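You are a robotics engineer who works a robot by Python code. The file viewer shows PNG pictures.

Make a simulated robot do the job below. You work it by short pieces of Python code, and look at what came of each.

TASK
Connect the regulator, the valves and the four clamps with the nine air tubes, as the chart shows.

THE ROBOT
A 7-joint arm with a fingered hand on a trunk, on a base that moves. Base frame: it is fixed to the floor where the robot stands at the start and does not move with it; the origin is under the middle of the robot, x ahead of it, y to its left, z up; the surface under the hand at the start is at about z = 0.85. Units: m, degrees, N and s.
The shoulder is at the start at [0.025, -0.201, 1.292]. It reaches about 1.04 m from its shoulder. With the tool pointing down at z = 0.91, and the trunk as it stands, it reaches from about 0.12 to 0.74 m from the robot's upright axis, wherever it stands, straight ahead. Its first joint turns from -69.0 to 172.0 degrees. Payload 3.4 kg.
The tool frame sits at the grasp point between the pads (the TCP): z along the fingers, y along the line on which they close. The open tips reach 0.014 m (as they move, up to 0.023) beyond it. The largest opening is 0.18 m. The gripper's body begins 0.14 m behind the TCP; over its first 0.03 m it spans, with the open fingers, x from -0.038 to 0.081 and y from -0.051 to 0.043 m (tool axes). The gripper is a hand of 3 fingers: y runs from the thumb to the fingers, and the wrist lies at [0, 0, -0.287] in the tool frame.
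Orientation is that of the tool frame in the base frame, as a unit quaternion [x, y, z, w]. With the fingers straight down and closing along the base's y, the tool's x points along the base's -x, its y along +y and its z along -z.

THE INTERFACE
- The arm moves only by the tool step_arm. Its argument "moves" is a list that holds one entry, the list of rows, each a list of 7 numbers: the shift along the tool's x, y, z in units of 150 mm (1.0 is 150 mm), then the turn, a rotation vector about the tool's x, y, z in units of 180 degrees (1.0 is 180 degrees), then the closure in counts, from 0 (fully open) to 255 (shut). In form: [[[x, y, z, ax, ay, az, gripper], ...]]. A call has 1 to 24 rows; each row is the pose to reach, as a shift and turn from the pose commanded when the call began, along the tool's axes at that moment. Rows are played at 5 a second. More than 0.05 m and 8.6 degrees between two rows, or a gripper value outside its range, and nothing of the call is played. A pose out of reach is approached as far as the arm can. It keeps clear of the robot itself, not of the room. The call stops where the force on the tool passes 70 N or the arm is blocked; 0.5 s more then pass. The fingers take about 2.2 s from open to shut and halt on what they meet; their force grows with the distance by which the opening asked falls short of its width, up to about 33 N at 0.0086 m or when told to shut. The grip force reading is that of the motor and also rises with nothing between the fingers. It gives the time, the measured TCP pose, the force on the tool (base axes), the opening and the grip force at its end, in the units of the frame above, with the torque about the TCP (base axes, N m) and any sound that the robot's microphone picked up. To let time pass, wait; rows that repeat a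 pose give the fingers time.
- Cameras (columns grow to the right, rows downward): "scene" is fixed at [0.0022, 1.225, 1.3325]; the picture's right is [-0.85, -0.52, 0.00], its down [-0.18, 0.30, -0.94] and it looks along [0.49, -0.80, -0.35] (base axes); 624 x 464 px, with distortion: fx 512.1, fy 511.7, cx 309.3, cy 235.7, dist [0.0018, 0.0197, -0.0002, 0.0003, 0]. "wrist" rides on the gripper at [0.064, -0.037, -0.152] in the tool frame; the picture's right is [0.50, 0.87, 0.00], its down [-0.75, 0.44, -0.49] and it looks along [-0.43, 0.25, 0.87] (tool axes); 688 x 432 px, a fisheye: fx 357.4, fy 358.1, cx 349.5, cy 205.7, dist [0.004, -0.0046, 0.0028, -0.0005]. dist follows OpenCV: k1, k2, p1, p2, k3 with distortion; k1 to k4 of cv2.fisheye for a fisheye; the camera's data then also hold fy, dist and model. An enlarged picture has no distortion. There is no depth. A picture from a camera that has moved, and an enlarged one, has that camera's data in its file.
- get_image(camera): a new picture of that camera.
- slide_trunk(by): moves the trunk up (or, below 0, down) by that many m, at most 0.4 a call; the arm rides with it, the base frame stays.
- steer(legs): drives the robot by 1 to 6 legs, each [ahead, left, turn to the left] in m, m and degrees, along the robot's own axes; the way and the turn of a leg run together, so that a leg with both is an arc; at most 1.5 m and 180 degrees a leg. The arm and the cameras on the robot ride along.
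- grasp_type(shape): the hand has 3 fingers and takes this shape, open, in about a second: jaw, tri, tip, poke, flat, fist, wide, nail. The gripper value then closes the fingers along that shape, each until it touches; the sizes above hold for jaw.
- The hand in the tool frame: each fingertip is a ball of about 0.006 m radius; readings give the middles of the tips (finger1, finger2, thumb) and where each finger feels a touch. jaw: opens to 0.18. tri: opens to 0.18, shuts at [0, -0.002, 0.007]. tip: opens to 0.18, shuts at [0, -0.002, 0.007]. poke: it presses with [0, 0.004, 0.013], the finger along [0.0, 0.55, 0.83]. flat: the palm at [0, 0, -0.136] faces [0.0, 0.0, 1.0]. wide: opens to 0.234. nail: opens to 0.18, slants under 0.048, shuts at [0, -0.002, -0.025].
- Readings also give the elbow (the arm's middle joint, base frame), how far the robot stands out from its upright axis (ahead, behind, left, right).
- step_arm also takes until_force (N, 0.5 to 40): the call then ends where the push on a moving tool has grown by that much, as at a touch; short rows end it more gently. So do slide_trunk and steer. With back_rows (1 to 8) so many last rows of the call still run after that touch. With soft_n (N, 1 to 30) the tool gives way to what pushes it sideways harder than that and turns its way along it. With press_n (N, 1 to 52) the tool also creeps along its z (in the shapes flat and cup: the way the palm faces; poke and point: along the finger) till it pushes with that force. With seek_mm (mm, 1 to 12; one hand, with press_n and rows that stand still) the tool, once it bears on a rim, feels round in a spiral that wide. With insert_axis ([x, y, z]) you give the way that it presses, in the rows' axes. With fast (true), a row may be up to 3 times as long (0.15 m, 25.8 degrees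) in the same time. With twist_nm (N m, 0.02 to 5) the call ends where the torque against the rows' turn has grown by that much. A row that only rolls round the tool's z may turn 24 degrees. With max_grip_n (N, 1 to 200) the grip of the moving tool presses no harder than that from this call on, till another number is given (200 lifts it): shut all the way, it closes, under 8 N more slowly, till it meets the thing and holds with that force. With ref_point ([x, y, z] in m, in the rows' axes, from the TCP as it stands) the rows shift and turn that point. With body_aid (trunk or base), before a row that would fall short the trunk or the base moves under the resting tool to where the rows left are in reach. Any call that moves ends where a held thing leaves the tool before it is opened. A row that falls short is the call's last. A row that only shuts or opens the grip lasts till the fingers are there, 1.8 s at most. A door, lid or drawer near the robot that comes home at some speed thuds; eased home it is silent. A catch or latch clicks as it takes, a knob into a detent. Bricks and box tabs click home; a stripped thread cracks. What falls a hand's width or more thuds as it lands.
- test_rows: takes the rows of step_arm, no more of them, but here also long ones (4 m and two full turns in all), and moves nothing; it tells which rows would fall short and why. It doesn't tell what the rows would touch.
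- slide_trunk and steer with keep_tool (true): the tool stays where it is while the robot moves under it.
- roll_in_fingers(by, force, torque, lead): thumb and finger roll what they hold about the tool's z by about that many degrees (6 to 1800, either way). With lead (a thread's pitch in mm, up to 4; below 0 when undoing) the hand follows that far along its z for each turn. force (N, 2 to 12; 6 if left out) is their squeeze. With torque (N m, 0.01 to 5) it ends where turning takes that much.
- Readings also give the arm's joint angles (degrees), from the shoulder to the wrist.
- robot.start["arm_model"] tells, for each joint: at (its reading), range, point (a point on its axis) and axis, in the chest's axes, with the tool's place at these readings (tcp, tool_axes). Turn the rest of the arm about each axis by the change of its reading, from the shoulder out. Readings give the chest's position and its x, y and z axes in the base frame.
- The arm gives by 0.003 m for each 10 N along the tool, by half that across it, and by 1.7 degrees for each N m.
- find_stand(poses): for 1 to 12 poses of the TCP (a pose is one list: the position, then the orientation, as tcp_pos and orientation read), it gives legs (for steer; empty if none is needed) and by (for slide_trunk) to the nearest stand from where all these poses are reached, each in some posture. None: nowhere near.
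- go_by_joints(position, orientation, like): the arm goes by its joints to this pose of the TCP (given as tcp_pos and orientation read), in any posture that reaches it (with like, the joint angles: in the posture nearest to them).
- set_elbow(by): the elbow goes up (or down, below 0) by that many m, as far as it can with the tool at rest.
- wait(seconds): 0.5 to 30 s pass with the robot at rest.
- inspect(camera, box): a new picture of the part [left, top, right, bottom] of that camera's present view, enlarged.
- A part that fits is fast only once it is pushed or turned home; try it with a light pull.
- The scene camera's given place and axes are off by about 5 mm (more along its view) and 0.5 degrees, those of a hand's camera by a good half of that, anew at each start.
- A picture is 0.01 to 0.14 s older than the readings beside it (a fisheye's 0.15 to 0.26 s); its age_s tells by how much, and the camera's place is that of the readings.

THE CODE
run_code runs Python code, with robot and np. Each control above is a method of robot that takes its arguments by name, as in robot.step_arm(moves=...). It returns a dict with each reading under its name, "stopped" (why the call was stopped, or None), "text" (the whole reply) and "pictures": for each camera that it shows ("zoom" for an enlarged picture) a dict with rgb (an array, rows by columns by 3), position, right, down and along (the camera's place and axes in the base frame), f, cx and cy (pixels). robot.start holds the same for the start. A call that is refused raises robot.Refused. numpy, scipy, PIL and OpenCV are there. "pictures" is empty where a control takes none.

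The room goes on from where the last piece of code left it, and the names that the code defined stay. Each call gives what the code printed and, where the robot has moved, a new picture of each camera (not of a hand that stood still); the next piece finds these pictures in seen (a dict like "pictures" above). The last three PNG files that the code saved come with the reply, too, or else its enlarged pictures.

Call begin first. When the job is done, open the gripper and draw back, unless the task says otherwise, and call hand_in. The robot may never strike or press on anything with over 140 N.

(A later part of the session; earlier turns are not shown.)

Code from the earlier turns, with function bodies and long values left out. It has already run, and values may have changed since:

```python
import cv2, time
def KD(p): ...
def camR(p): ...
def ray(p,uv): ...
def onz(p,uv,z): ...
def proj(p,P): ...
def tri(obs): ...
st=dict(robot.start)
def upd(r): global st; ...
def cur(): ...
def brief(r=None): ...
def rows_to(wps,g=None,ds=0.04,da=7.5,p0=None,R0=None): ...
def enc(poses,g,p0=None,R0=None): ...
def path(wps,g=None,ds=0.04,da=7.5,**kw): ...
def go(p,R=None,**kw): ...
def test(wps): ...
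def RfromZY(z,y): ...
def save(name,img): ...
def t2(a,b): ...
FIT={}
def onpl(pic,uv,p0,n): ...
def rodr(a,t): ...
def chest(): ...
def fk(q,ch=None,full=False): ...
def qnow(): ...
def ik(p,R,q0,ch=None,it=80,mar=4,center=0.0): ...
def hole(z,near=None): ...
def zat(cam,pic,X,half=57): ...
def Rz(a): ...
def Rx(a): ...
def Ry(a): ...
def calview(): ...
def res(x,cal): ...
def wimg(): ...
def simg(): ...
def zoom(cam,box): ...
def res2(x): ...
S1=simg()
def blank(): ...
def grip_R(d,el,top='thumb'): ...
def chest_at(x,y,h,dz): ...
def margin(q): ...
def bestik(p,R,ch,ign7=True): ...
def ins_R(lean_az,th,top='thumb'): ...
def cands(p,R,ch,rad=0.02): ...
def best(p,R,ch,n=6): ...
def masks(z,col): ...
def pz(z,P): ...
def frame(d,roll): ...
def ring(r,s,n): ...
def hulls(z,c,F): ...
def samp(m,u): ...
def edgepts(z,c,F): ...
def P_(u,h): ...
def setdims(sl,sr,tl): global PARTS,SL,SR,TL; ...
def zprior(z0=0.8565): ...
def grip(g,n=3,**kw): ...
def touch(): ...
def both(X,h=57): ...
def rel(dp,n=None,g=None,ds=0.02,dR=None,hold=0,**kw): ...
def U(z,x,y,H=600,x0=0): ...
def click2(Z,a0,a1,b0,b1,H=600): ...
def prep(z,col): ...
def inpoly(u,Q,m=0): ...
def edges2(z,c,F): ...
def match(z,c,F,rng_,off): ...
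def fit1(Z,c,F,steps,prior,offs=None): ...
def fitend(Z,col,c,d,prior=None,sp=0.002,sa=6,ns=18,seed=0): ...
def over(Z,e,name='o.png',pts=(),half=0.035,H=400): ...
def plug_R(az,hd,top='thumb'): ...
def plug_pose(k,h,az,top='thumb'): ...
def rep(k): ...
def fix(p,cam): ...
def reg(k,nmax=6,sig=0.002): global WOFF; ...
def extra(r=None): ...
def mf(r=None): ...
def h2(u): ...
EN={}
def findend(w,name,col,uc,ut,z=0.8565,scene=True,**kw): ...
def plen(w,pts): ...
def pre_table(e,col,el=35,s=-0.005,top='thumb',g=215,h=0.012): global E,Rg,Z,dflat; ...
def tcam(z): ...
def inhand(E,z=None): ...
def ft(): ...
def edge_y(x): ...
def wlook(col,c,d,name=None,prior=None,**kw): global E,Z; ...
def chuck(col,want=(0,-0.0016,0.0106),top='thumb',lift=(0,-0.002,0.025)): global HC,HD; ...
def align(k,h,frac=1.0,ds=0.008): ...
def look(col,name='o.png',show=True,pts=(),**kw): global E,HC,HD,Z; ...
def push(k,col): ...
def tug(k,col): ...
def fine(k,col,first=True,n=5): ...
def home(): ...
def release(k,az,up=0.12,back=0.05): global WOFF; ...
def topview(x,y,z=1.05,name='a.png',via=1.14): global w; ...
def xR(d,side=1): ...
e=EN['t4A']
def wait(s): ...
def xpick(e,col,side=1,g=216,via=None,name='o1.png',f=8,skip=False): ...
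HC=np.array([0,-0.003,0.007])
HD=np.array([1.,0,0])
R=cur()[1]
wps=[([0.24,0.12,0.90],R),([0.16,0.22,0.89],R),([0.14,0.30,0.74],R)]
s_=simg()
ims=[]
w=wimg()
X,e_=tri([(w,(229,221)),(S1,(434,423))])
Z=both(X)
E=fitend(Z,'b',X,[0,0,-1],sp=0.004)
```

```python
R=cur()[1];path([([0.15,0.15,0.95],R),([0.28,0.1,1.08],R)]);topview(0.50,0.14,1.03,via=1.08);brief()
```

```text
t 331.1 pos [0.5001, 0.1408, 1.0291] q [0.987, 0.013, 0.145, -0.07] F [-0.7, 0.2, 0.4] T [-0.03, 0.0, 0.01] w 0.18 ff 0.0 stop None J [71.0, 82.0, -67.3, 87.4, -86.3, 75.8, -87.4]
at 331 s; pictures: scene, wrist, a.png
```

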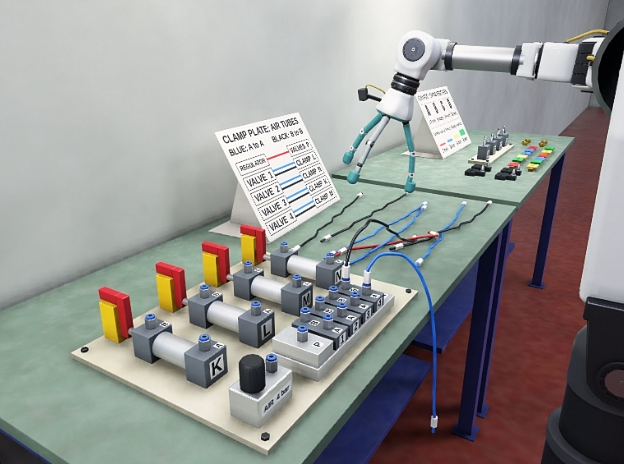

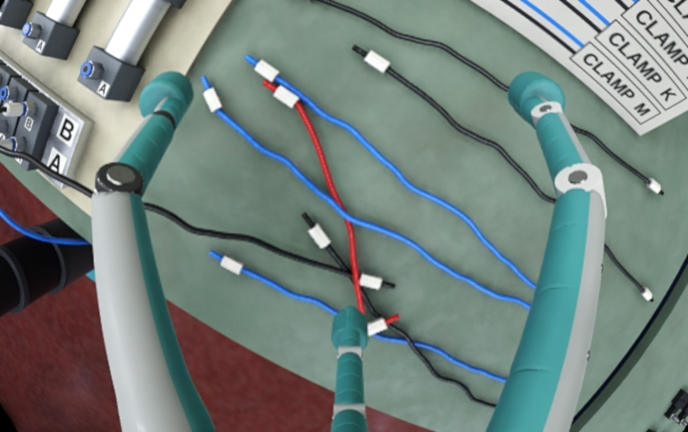

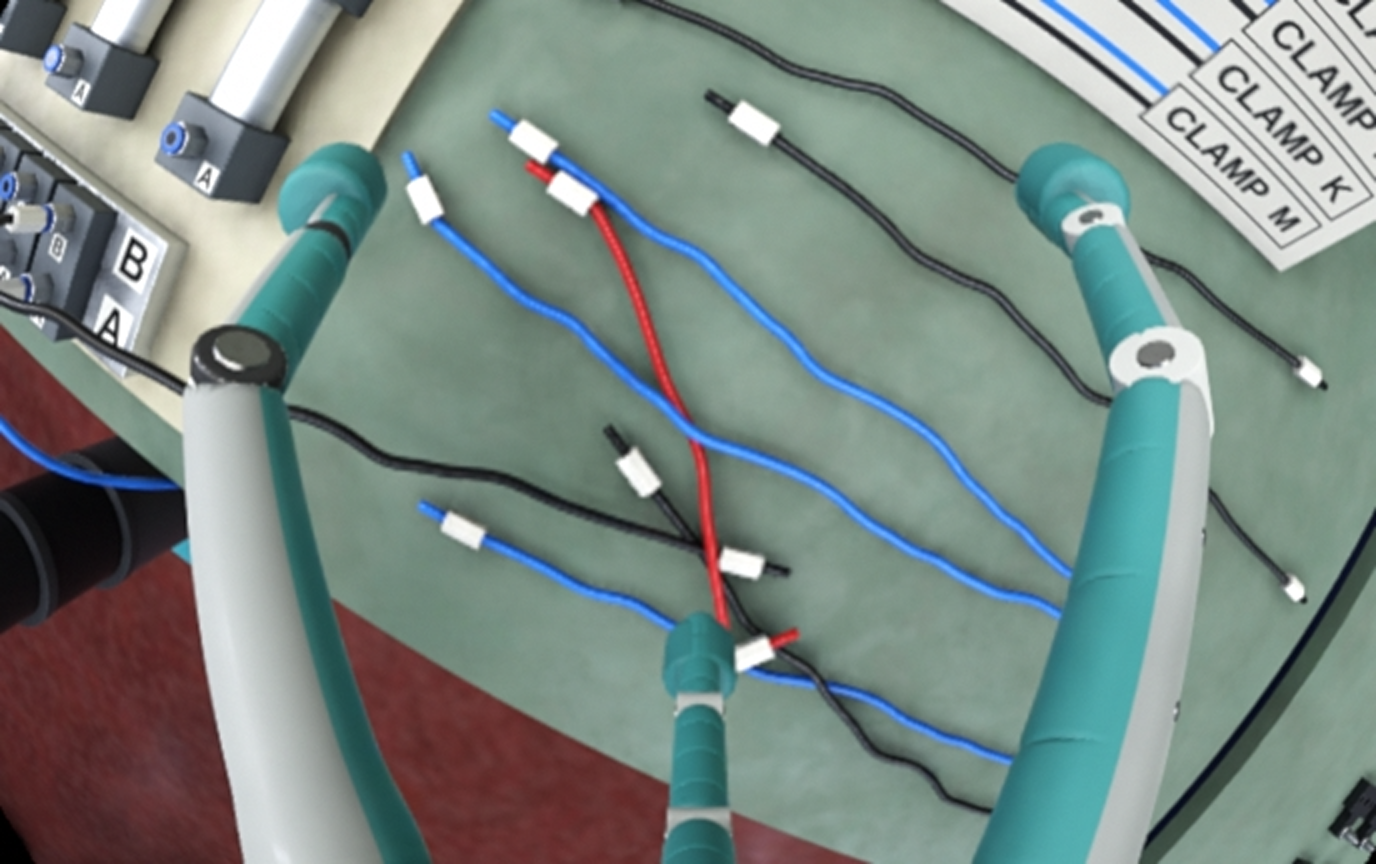

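```python
im=findend(w,'b3','b',h2((423,198)),h2((407,153)),scene=False,z=0.8575)
def place(col,x=0.49,name='o2.png'):
    global HC,HD
    p,R=cur();hd=R.inv().apply(E['d']);HC=np.array([0,-0.004,0.008]);HD=hd*[1,1,0];HD/=np.linalg.norm(HD)
    tgt=np.array([x,edge_y(x)-0.003,0.8665])
    for it in range(2):
        w=wimg();p,R=tcam(w);wlook(col,p+R.apply(HC),R.apply(HD),name,prior=lambda c,d:np.array([(R.inv().apply(c-p)[2]-0.0085)*3]),sa=8);HC,HD=inhand(E)
        dR=Rz(90-np.degrees(np.arctan2(E['d'][1],E['d'][0])));o=E['c']-p
        rel(tgt+[0,0,0.015 if it==0 else 0.006]-dR.apply(o)-p,dR=dR,ds=0.012,hold=1)
    rel([0,0,-0.0075],ds=0.0015,until_force=2);ft();grip(212,4);rel([0,0,0.02],ds=0.01)
    wlook(col,tgt,np.array([0,1,0.1]),name,prior=lambda c,d:np.array([(c[2]-0.867)*1.5]));print('rests',E['c']-tgt,E['d'],E['n']);return E
xpick(EN['b3'],'b',side=-1,via=1.0)
place('b')
```

```text
b3 [0.4881 0.2893 0.858 ] [0.5496 0.8353 0.0119] [143] [0. 0.]
in hand c [0.0035 0.0002 0.0283] d [-0.9999 -0.0052 -0.0097] theta 90.6 n [178]
corr [-0.0045 -0.0013 -0.    ] [ 0.1726  0.1787 -0.2971]
STOP stopped in row 13: the force on the tool changed by as much as was asked; the commanded po
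g 250 w 0.015 ff 5.0 F [0.04, -0.3, 0.83] tips [[10, 7, 6], [-7, 6, 6], [0, -12, 7]] ['touch: [[0.007, 0.0041, 0.0082], [-0.0061, 0.0018, 0.0089], [-0.0011, -0.009, 0.0091]]']
g 250 w 0.0133 ff 5.5 F [-0.4, 0.2, 0.3] tips [[7, 6, 5], [-7, 6, 6], [0, -12, 6]] ['touch: [[0.0037, 0.0017, 0.0064], [-0.0089, 0.0021, 0.0129], [-0.0008, -0.0072, 0.0089]]']
in hand c [-0.0036 -0.0053  0.0085] d [-0.9429 -0.3318  0.0277] theta 88.4 n [69]
in hand c [-0.0039 -0.0056  0.0085] d [-0.9339 -0.3573  0.0151] theta 89.1 n [70]
STOP stopped in row 5: the force on the tool changed by as much as was asked; the commanded pos
g 250 w 0.0124 ff 6.2 F [0.1, 0.5, -0.6] tips [[6, 6, 5], [-7, 6, 6], [0, -10, 6]] ['touch: [[0.002, 0.0039, 0.0072], [-0.007, 0.0029, 0.012], [-0.0022, -0.0071, 0.0085]]']
rests [-0.0001  0.0016  0.0006] [0.0814 0.988  0.131 ] [161]
at 352 s; pictures: scene, wrist, tmp.png, o1.png, o2.png
```

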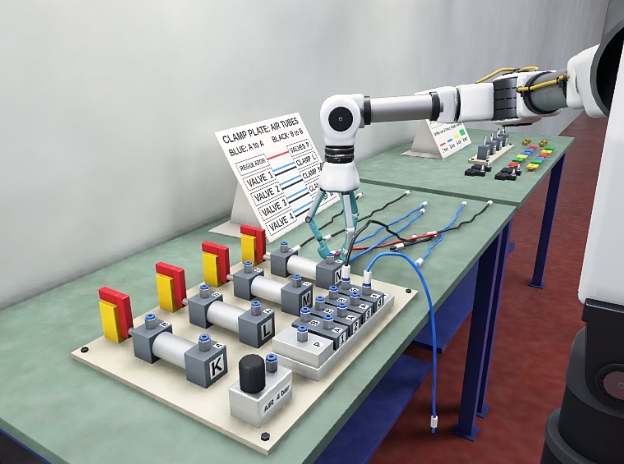

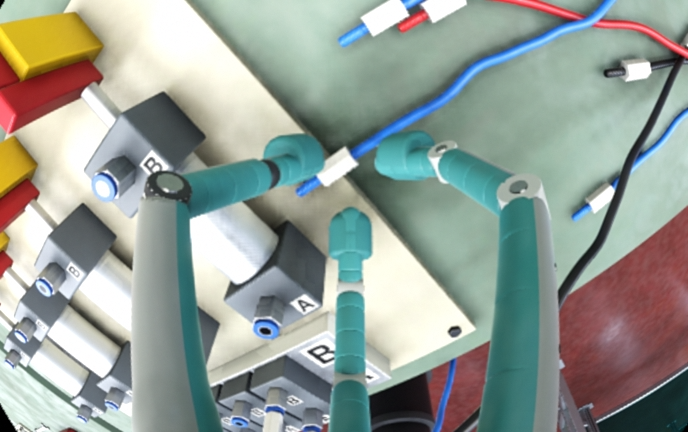

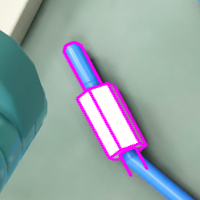

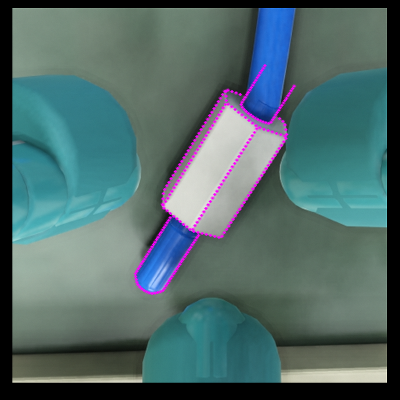

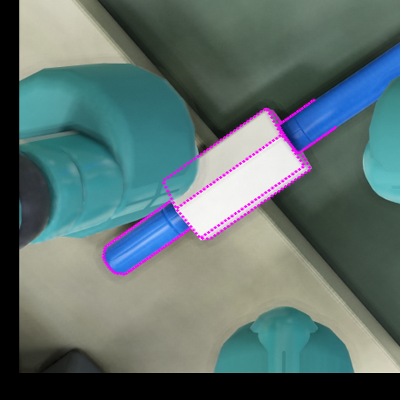

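```python
def regrip(col,el=31):
    e=E;d=e['d']*[1,1,0];d/=np.linalg.norm(d);Rg=grip_R(d,el);c=e['c'].copy();want=np.array([0,-0.0016,0.0098])
    pf=c-Rg.apply(want);p,R=cur()
    path([(p+[0,-0.01,0.04],R),(pf+[0,-0.01,0.06],Rg),(pf+[0,0,0.022],Rg)],g=212,ds=0.025,da=7);wait(0.5)
    wlook(col,c,e['d'],'o1.png',prior=lambda c_,d_:np.array([(c_[2]-0.867)*3]));inhand(E);print(E['c']-c)
    # keep the low fingertips 6.5 mm short of the plate's edge
    p,R=tcam(Z[0]);yb=(E['c']+R.apply(np.array([0,0.005,0.007])-want))[1];over_=max(0,yb+0.0062-edge_y(c[0]));print('over',over_)
    chuck(col,want=want+R.inv().apply(d*over_))
regrip('b')
```

```text
in hand c [-0.0002  0.0177  0.0227] d [-0.0046 -0.6167  0.7872] theta 38.1 n [145]
[-0.0005  0.0001 -0.0001]
over 0
to chuck [ 0.      0.0011 -0.0232]
g 250 w 0.016 ff 15.1 F [0.07, 0.29, 1.15] tips [[8, 5, 6], [-8, 6, 6], [0, -12, 6]] ['touch: [[0.0057, 0.0029, 0.0045], [-0.0053, 0.0036, 0.0051], [0.0004, -0.0087, 0.0073]]']
g 255 w 0.0168 ff 27.7 F [-0.14, 0.13, -0.32] tips [[8, 5, 5], [-6, 4, 5], [0, -9, 4]] ['touch: [[0.0047, 0.0042, 0.005], [-0.0044, 0.0038, 0.0054], [0.0001, -0.0066, 0.0054]]']
in hand c [ 0.0023 -0.0025  0.0028] d [-0.023  -0.3067  0.9515] theta 17.9 n [71, 9]
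at 365 s; pictures: scene, wrist, o1.png, o.png
```

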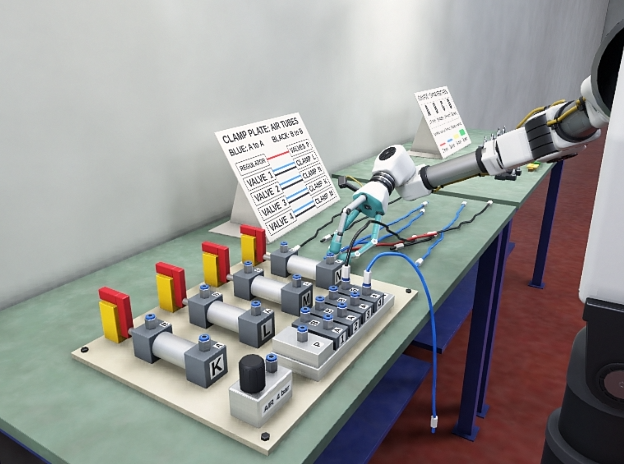

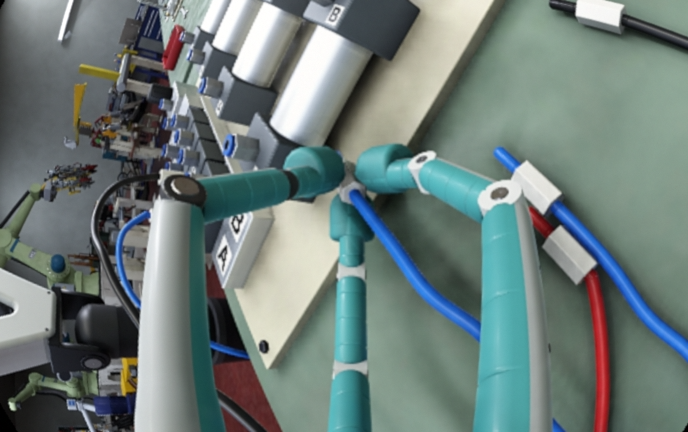

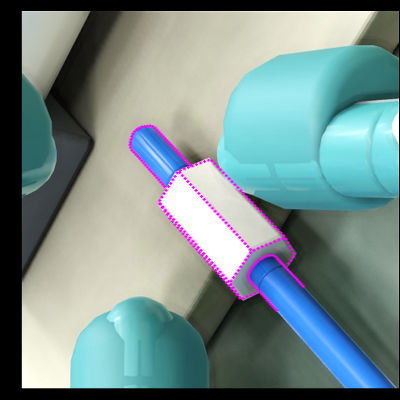

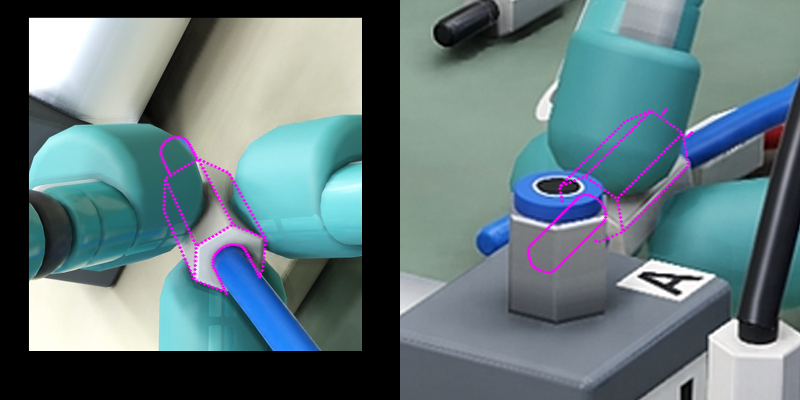

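```python
def look(col,name='o.png',show=True,pts=(),scene=True,**kw):
    global Z,E,HC,HD
    w=wimg();p,R=tcam(w);c=p+R.apply(HC);d=R.apply(HD);X=c+0.01*d;Z=[zat('wrist',w,X)]+([zat('scene',S1,X,52)] if scene else [])
    cen=p+R.apply(np.mean(st['fingertips'],0))
    pr=lambda c_,d_:np.cross(cen-c_,d_)*(0.6 if scene else 1.5)
    E=fitend(Z,col,c,d,prior=pr,**kw);HC,HD=inhand(E)
    if show:over(Z,E,name,pts=pts)
    return E
def carry(k,col,az,via,top='thumb',h=0.035):
    global HC,HD
    pp,RR=plug_pose(k,h,az,top);wps=via+[([pp[0],pp[1],via[-1][0][2]],RR),(pp,RR)]
    t=test(wps)
    if not t.startswith('every'): print(t[:400]);return False
    path(wps,ds=0.02,da=5);wait(1.0);brief();ft();reg(k);look(col,sa=6,ns=24);rep(k);return True
HC=np.array([0,-0.0015,0.009]);HD=np.array([0,-0.2,0.98])
if carry('3A','b',75,[([0.48,0.34,0.97],grip_R([0,1,0],45)),([0.44,0.45,1.07],grip_R([0,1,0],80))]):
    ok=fine('3A','b');print(ok)
```

```text
t 371.4 pos [0.3466, 0.5226, 0.9991] q [0.987, -0.129, -0.015, 0.099] F [0.3, 0.1, 0.3] T [0.01, 0.0, 0.01] w 0.0157 ff 28.0 stop None J [93.0, 34.9, -95.5, 112.9, -89.4, 97.1, 2.9]
g 255 w 0.0157 ff 28.0 F [-0.06, 0.29, 0.02] tips [[7, 5, 5], [-6, 5, 5], [0, -10, 5]] ['touch: [[0.0049, 0.0032, 0.0047], [-0.004, 0.0039, 0.0044], [-0.0002, -0.0077, 0.0047]]']
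reg ['3A', '3B', '2A', '2B', '1A', '1B'] WOFF [-0.6 -1.5  1.3] res [0.0, 0.0, 0.1, 0.1, 0.2, 0.1]
in hand c [ 0.0003 -0.0016  0.0084] d [-0.0407 -0.1575  0.9867] theta 9.4 n [42, 76]
tip-hole mm [ 0.5 -0.2 37.7] tilt [-3.  -1.7] offs [-0.3 -0.  -0.3 -0.1]
reg ['3B', '2A', '2B', '1A', '1B'] WOFF [ 0.1 -1.6  0.2] res [0.1, 0.1, 0.1, 0.2, 0.0]
in hand c [ 0.0004 -0.0017  0.0085] d [-0.0316 -0.1514  0.988 ] theta 8.9 n [42, 83]
tip-hole mm [ 0.3 -1.4  9. ] tilt [ 0.5 -0.5] offs [-0.3  0.1 -0.4 -0. ]
reg ['3B', '2A', '2B', '1A', '1B'] WOFF [-1.6 -2.   1.1] res [0.0, 0.2, 0.2, 0.0, 0.2]
in hand c [ 0.0003 -0.0017  0.0085] d [-0.0217 -0.1485  0.9887] theta 8.6 n [46, 73]
tip-hole mm [ 0.1 -0.1  3.5] tilt [ 0.7 -0.3] offs [-0.3  0.1 -0.4 -0. ]
True
at 374 s; pictures: scene, wrist, o.png, o1.png
```

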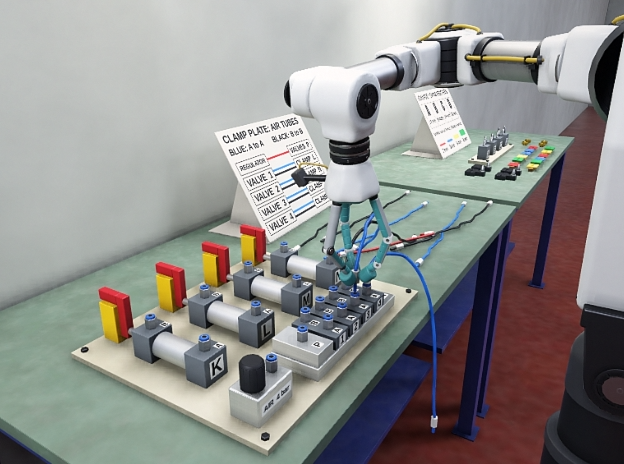

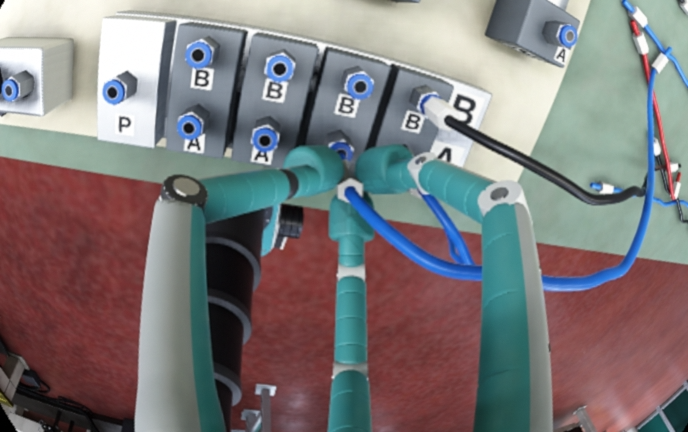

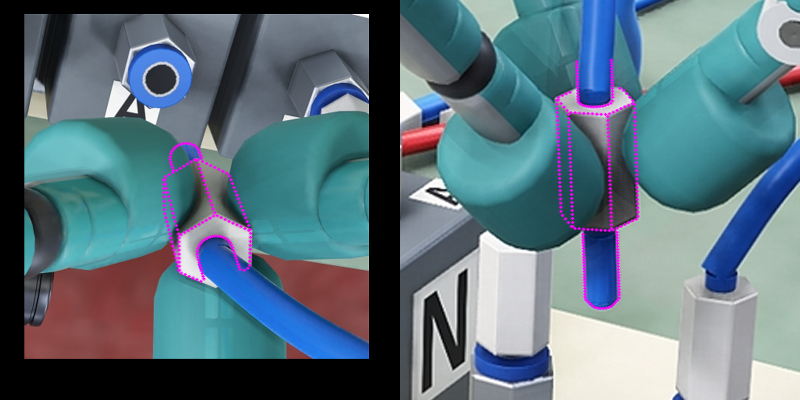

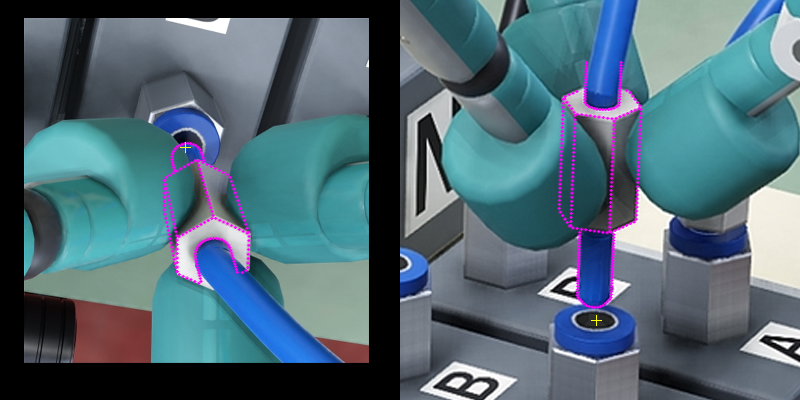

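```python
def look(col,name='o.png',show=True,pts=(),scene=True,wt=None,**kw):
    global Z,E,HC,HD
    w=wimg();p,R=tcam(w);c=p+R.apply(HC);d=R.apply(HD);X=c+0.01*d;Z=[zat('wrist',w,X)]+([zat('scene',S1,X,52)] if scene else [])
    cen=p+R.apply(np.mean(st['fingertips'],0));wt=wt or (0.25 if scene else 1.5)
    pr=lambda c_,d_:np.cross(cen-c_,d_)*wt
    E=fitend(Z,col,c,d,prior=pr,**kw);HC,HD=inhand(E)
    if show:over(Z,E,name,pts=pts)
    return E
LOG={}
def plug(k,col):
    h=(E['tip']-FIT[k])[2];grip(255,1,max_grip_n=33);snap=False
    rel([0,0,-h-0.003],n=3,hold=2);print('mouth',mf())
    if mf()[2]>4: print('RIM?');return False
    tot=0.003
    for i in range(14):
        r=rel([0,0,-0.002],n=1,hold=2);tot+=0.002;print(round(tot*1000),mf()[2],*extra(),end=' | ')
        if r['stopped']:return False
        if 'snap' in r['text']: snap=True;break
        if mf()[2]>16 or (tot<0.009 and mf()[2]>7):break
    if not snap: look(col,'o2.png',pts=[FIT[k]],sp=0.001,sa=3,ns=9);rep(k);ft();return False
    home();z0=tcam(wimg())[0][2];rel([0,0,mf()[2]*0.00038+0.001],n=3,hold=2)
    for i in range(8):
        if mf()[2]<-3.5:break
        rel([0,0,0.0012],n=1,hold=2)
    f=mf();z1=tcam(wimg())[0][2];print('pull',f,extra(),'hand rose',round((z1-z0)*1000,1));LOG[k]=(col,f[2]);ok=f[2]<-3.5
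    rel([0,0,f[2]*0.0004-0.002],n=1,hold=2);return ok
ok=plug('3A','b');print(ok)
if ok: release('3A',75);topview(0.50,0.14,1.05)
```

```text
mouth [0.12, -0.17, 0.5]
5 2.01 | 7 3.47 | 9 3.21 | 11 5.0 | 13 7.33 | 15 10.44 | 17 8.17 heard: snap | home [-0.77, -0.61, 15.53]
pull [0.06, -2.18, -5.4] [] hand rose 2.9
True
at 398 s; pictures: scene, wrist, a.png
```

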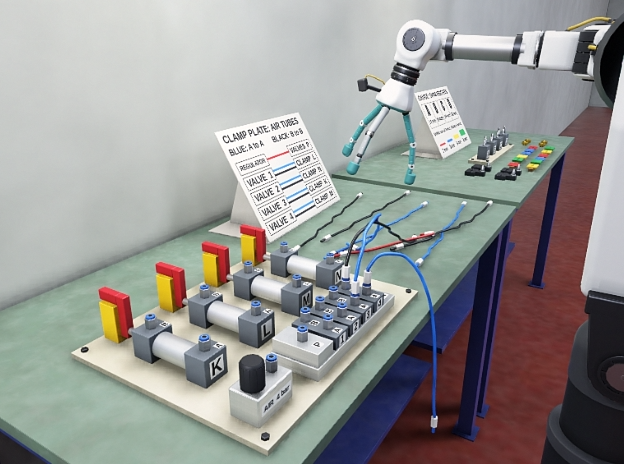

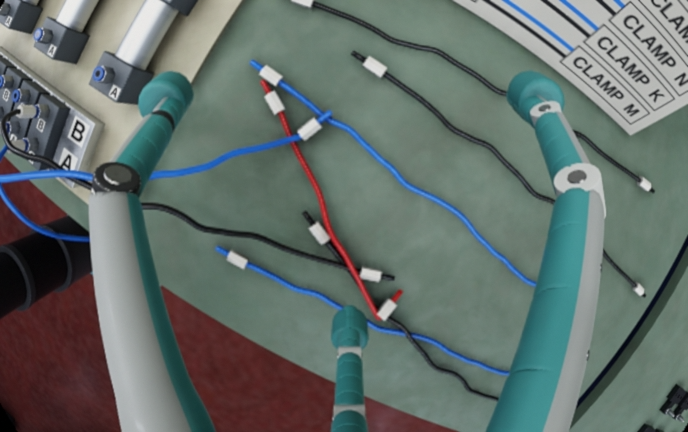

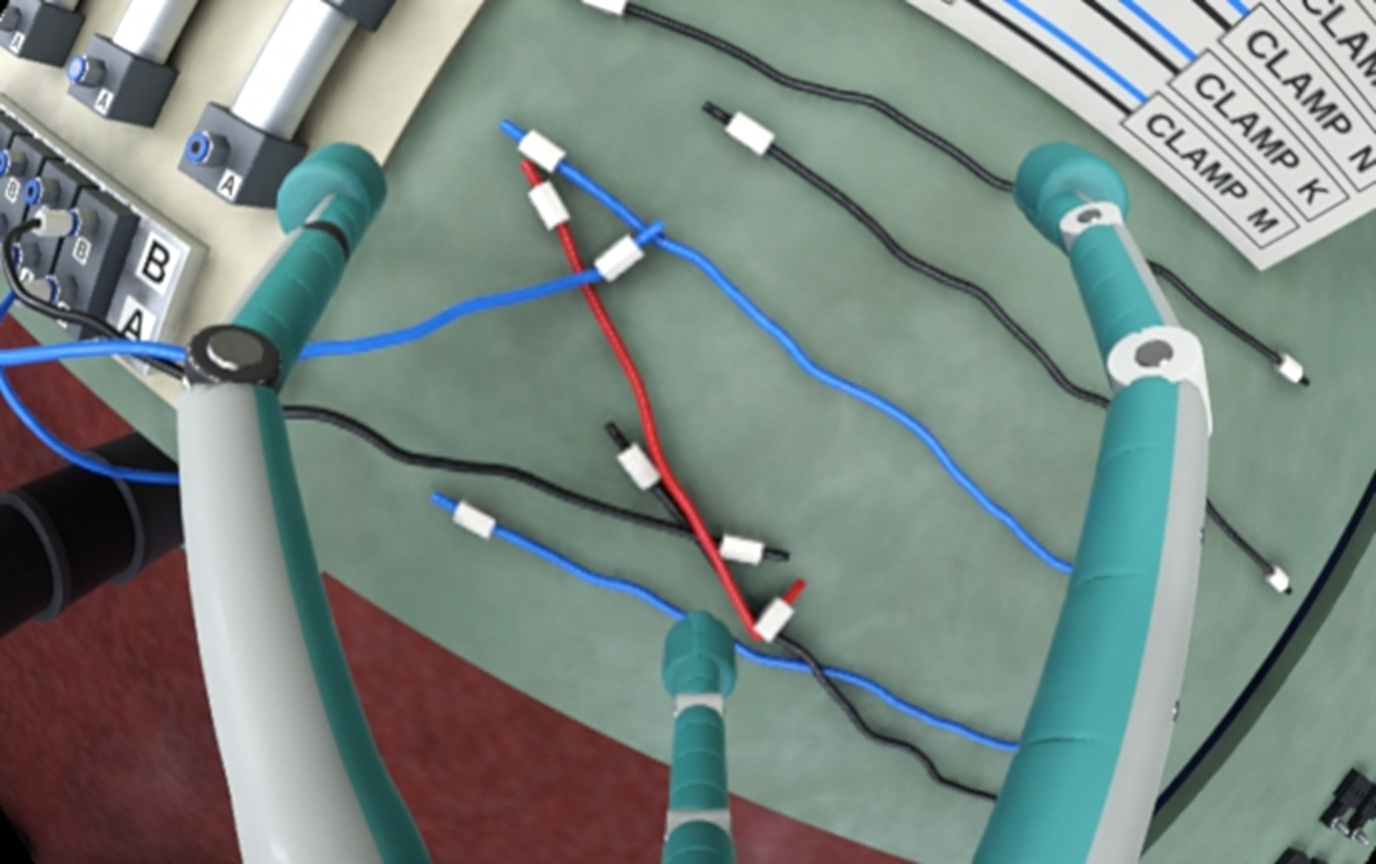

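```python
def hang(k,zc=0.97,dy=-0.13):
    p,R=cur();f=FIT[k]
    wps=[([p[0],p[1],zc],R),([0.36,min(p[1],f[1]-0.3),zc],R),([0.20,f[1]-0.28,zc-0.03],R),([0.15,f[1]+dy-0.03,0.88],R),([0.15,f[1]+dy,0.72],R)]
    t=test(wps)
    if not t.startswith('every'): print(t[:300])
    r=path(wps,ds=0.025);ft()
    grip(185,4);wait(0.7);rel([-0.02,-0.06,0.03],ds=0.02);path([([0.13,0.18,0.9],R),([0.25,0.1,1.06],R)]);brief()
im=findend(w,'t3A','b',h2((619,258)),h2((662,228)),scene=False,z=0.859)
for sd in(1,-1): print(sd,xR(EN['t3A']['d'],sd).apply([0,-1,0]))
xpick(EN['t3A'],'b',side=1,via=1.02)
```

```text
t3A [0.5126 0.1916 0.8591] [ 0.9307 -0.3605  0.0627] [123] [-0.  0.]
1 [0.3612 0.9325 0.    ]
-1 [-0.3612 -0.9325  0.    ]
in hand c [-0.0014  0.0022  0.0275] d [ 0.9975  0.0092 -0.0699] theta 94.0 n [166]
corr [-0.003  -0.0043 -0.    ] [-0.096   0.3081 -0.5432]
STOP stopped in row 10: the force on the tool changed by as much as was asked; the commanded po
g 250 w 0.0086 ff 7.8 F [-0.77, 0.13, 2.04] tips [[7, 6, 7], [-4, 2, 4], [0, -7, 6]] ['touch: [[0.0079, 0.0033, 0.0115], [-0.0016, 0.0014, 0.0099], [0.0023, -0.0057, 0.0088]]']
g 250 w 0.0086 ff 8.0 F [0.0, 0.6, -0.1] tips [[7, 6, 7], [-4, 2, 4], [0, -7, 6]] ['touch: [[0.0077, 0.0034, 0.0116], [-0.0018, 0.002, 0.0102], [0.002, -0.005, 0.0094]]']
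at 409 s; pictures: scene, wrist, tmp.png, o1.png
```

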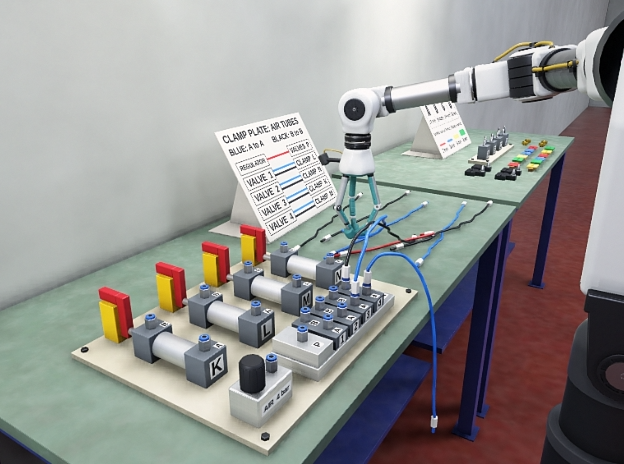

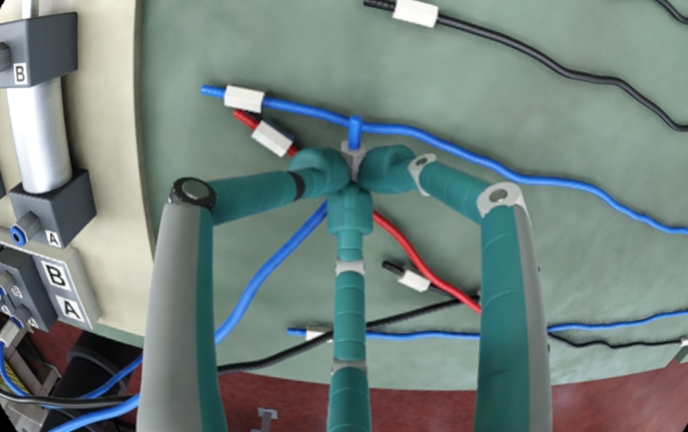

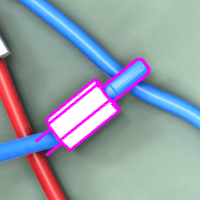

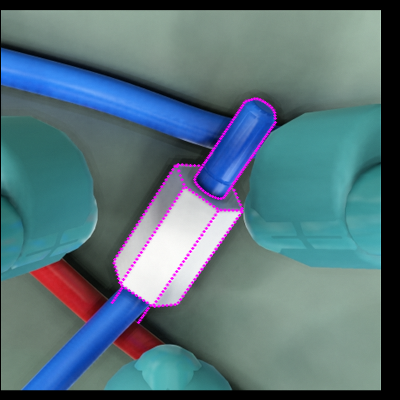

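```python
hang('3A');topview(0.50,0.14,1.05,via=1.08)
```

```text
would fall short: row 4 (row 4: joint 4 at its end (1 is at the shoulder); short by 0.023 m and 0.0 degrees; another posture of the arm reaches the last pose; with body_aid the robot looks for a place from which the rows are in reach)
fingertips at the last pose, as now bent (base frame): [[0.156, 0
g 250 w 0.0086 ff 8.4 F [-0.1, 0.4, -0.8] tips [[7, 6, 7], [-4, 2, 4], [0, -7, 6]] ['touch: [[0.0081, 0.003, 0.0122], [-0.0012, 0.0022, 0.0094], [0.002, -0.0056, 0.0087]]']
t 421.2 pos [0.2506, 0.1015, 1.0584] q [0.983, -0.184, -0.002, 0.0] F [-0.3, 1.1, -0.2] T [0.01, 0.01, 0.01] w 0.0502 ff 0.1 stop None J [37.3, 117.3, -49.2, 112.0, -73.0, 74.1, -68.1]
at 425 s; pictures: scene, wrist, a.png
```

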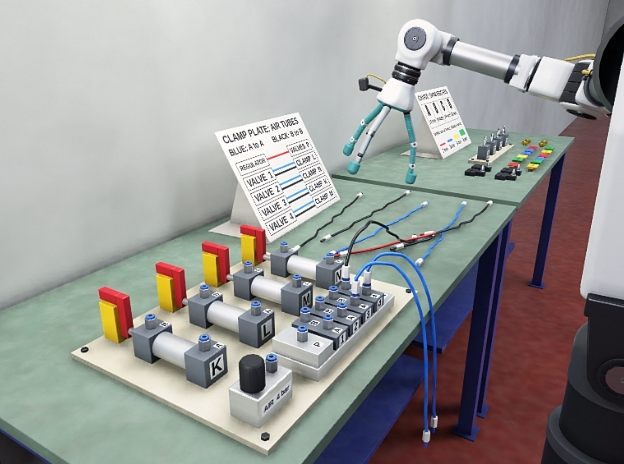

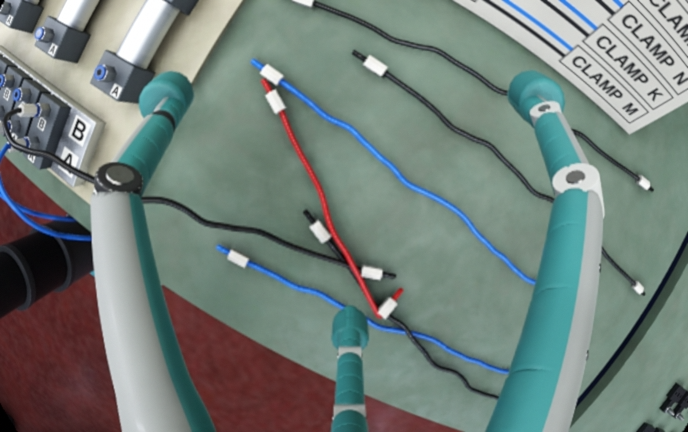

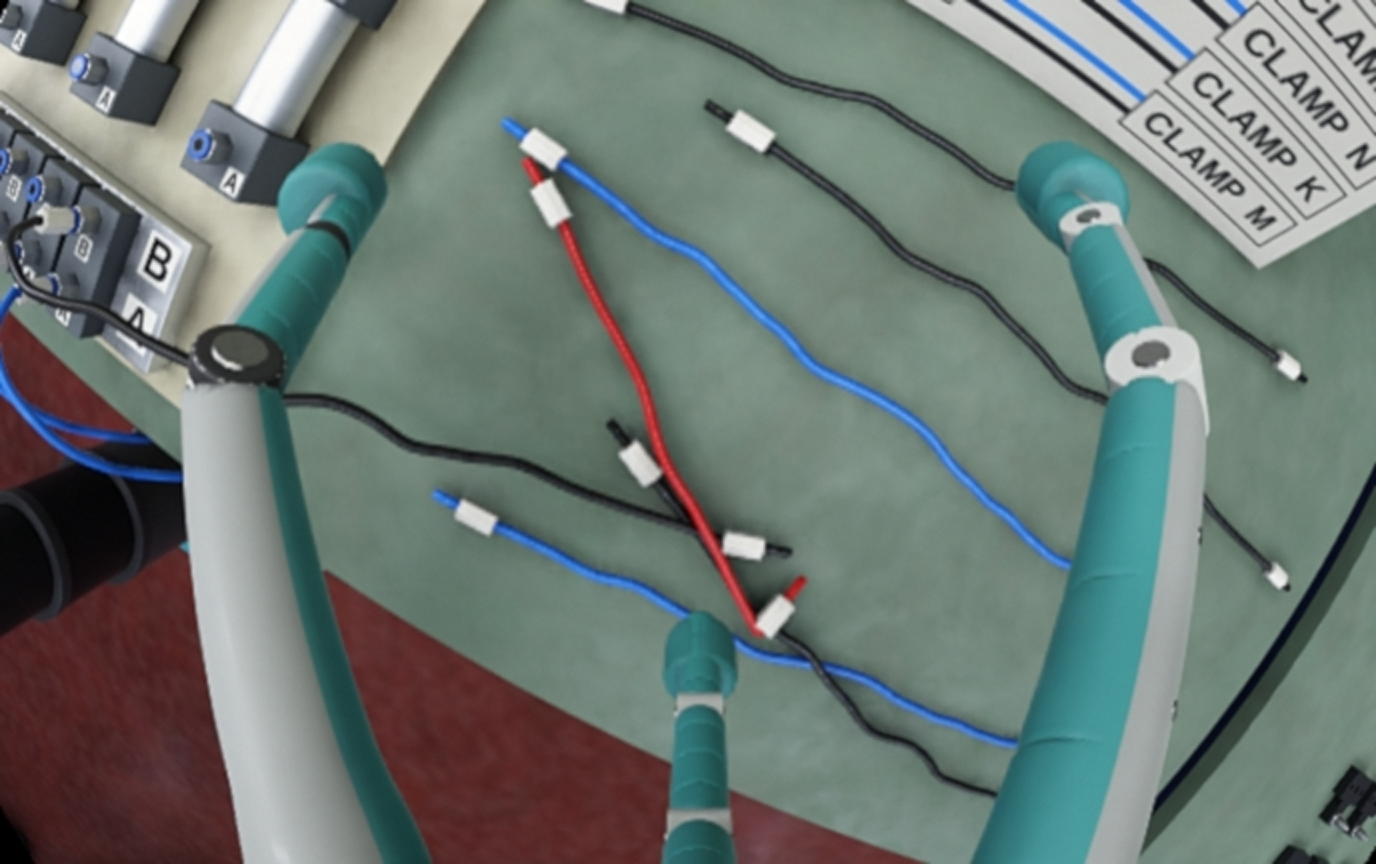

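```python
im=findend(w,'r','r',h2((549,204)),h2((528,160)),scene=False,z=0.8575)
for sd in(1,-1): print(sd,xR(EN['r']['d'],sd).apply([0,-1,0]))
xpick(EN['r'],'r',side=-1,via=1.02,g=219)
R=cur()[1]
wps=[([0.48,0.15,1.0],R),([0.44,0.05,1.13],R),([0.43,0.0,1.21],R),([0.45,-0.15,1.21],R),([0.45,-0.30,1.21],R),([0.45,-0.30,1.12],R),([0.45,-0.03,0.9],R)]
print(test(wps)[:400])
```

```text
r [0.5156 0.2362 0.8576] [ 0.5032  0.8642 -0.0032] [153] [-0. -0.]
1 [-0.8642  0.5032  0.    ]
-1 [ 0.8642 -0.5032  0.    ]
in hand c [ 0.0035 -0.0017  0.0304] d [-0.9998  0.0056 -0.0212] theta 91.2 n [140]
corr [-0.0029 -0.0025 -0.    ] [0.2089 0.0869 0.3267]
STOP stopped in row 11: the force on the tool changed by as much as was asked; the commanded po
g 250 w 0.0121 ff 7.8 F [-0.1, 0.41, 1.3] tips [[6, 4, 6], [-8, 6, 6], [0, -13, 6]] ['touch: [[0.0072, 0.0023, 0.013], [-0.0076, 0.0026, 0.0091], [0.001, -0.0084, 0.0094]]']
STOP stopped in row 4: the held thing left the tool; the commanded pose is now the measured one
g 250 w 0.0048 ff 6.0 F [-0.3, -0.2, -0.6] tips [[5, 1, 6], [-5, 2, 6], [0, -7, 6]] []
would fall short: row 4, 5, 6, 7 (row 4: joint 4 at its end (1 is at the shoulder); short by 0.021 m and 0.0 degrees; another posture of the arm reaches the last pose; with body_aid the robot looks for a place from which the rows are in reach)
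fingertips at the last pose, as now bent (base frame): [[0.444, -0.033, 0.895], [0.449, -0.024, 0.895], [0.454, -0.033, 0.895]]
at 439 s; pictures: scene, wrist, tmp.png, o1.png
```

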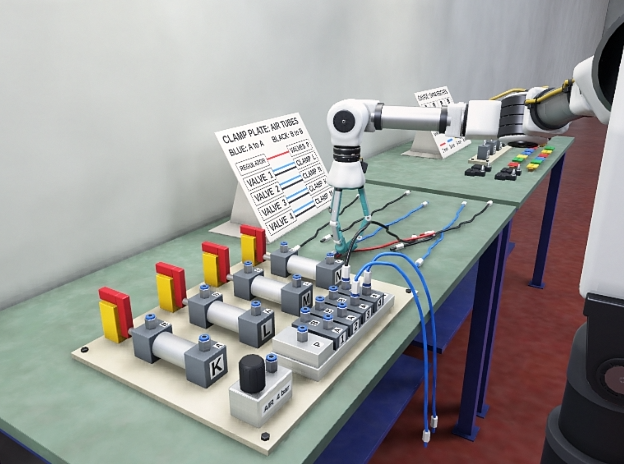

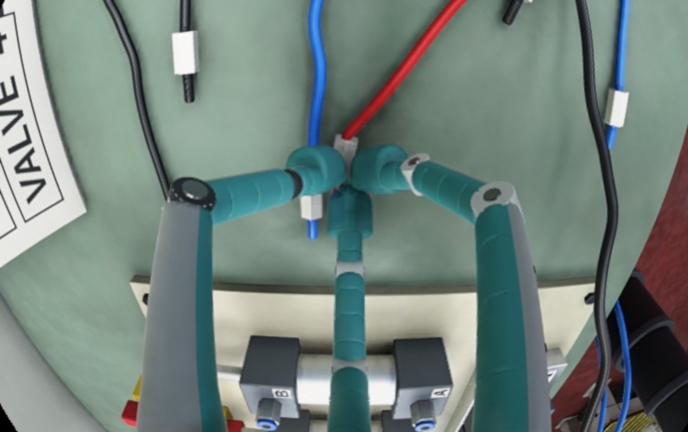

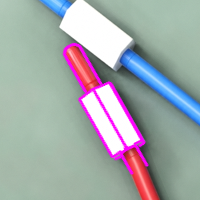

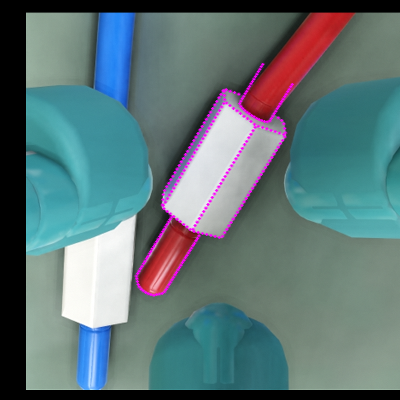

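```python
grip(200,3);rel([0,0,0.05]);topview(0.47,0.08,0.98,via=1.0)
```

```text
at 447 s; pictures: scene, wrist, a.png
```

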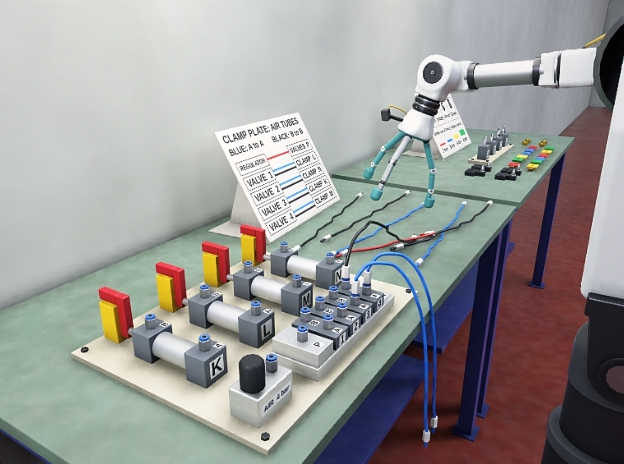

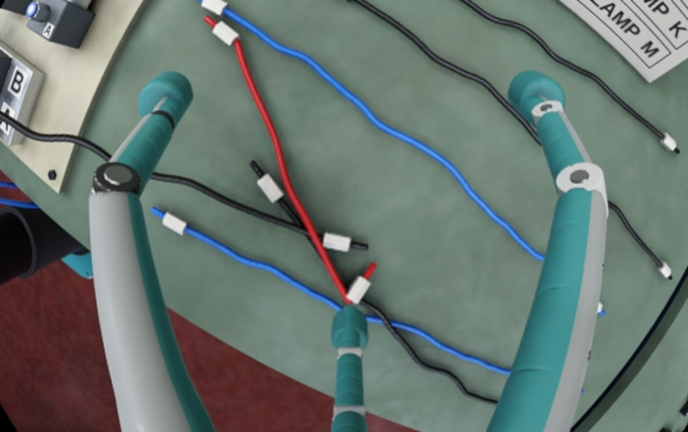

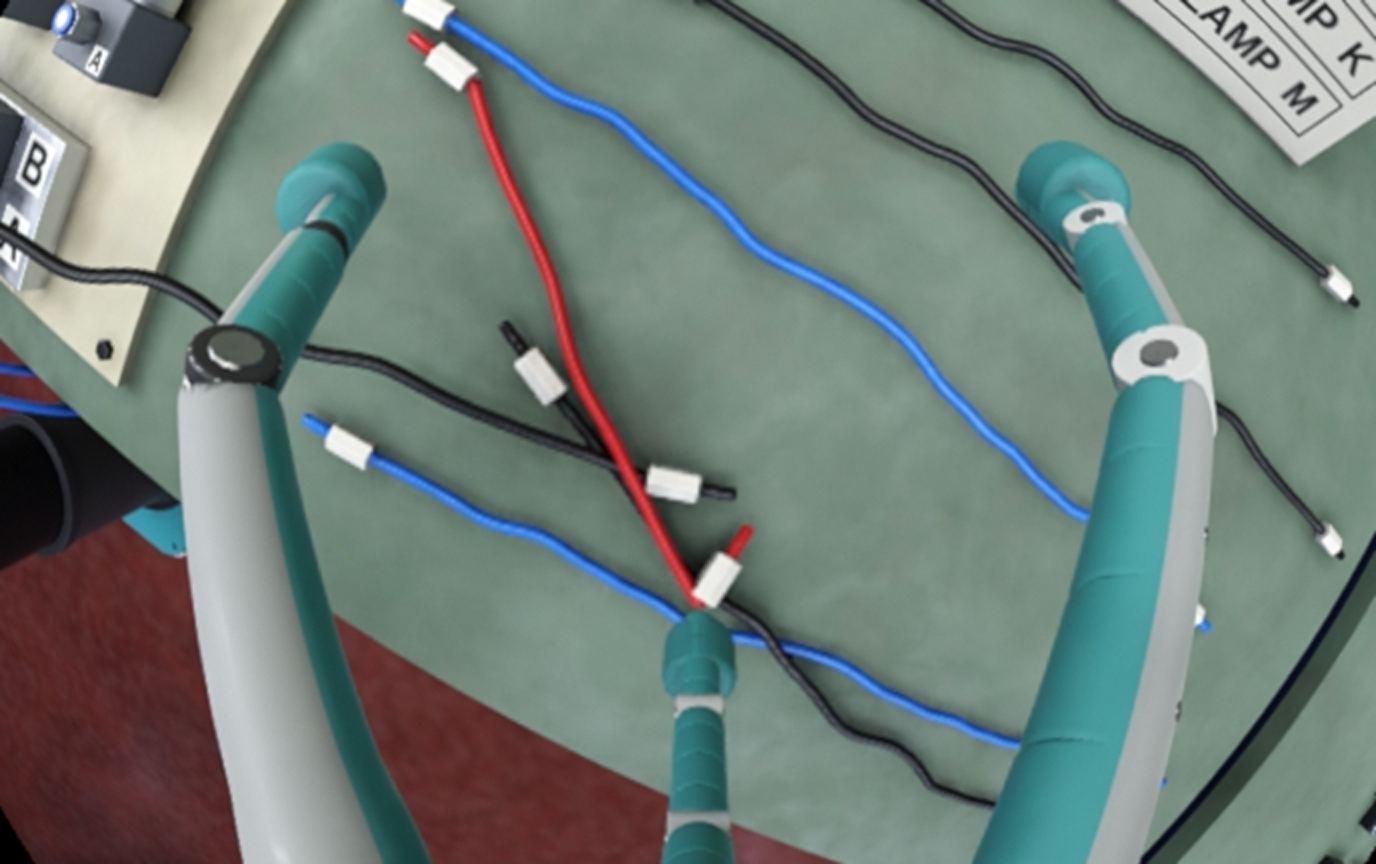

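```python
for u in [(451,66),(476,85),(495,145),(530,225),(560,95),(615,115),(690,185)]: print(u,onz(w,h2(u),0.854))
a_=onz(w,h2((560,150)),0.854);print(a_)
R=RfromZY([0,0,-1],[-1,-0.3,0]);print(R.apply([0,-1,0]))
path([([a_[0],a_[1],0.95],R),([a_[0],a_[1],0.88],R)],g=243);wait(0.5)
rel([0,0,-0.02],ds=0.002,until_force=2);rel([0,0,0.0015],n=1);brief()
rel([-0.05,0.004,0],ds=0.006,until_force=4);rel([0.008,0,0.0]);rel([0,0,0.08]);
topview(0.49,0.17,0.98,via=1.0)
```

```text
(451, 66) [0.5172 0.2354 0.854 ]
(476, 85) [0.5148 0.2199 0.854 ]
(495, 145) [0.4958 0.1974 0.854 ]
(530, 225) [0.4734 0.1656 0.854 ]
(560, 95) [0.528 0.184 0.854]
(615, 115) [0.5318 0.1586 0.854 ]
(690, 185) [0.5219 0.1156 0.854 ]
[0.5073 0.171  0.854 ]
[0.9578 0.2873 0.    ]
STOP stopped in row 10: the force on the tool changed by as much as was asked; the commanded po
t 453.5 pos [0.5062, 0.1696, 0.8671] q [0.801, -0.598, -0.001, 0.003] F [0.2, 0.0, -0.1] T [-0.02, -0.02, -0.02] w 0.0076 ff 0.2 stop None J [53.8, 61.8, -56.0, 73.9, -106.6, 86.0, -8.9]
at 463 s; pictures: scene, wrist, a.png
```

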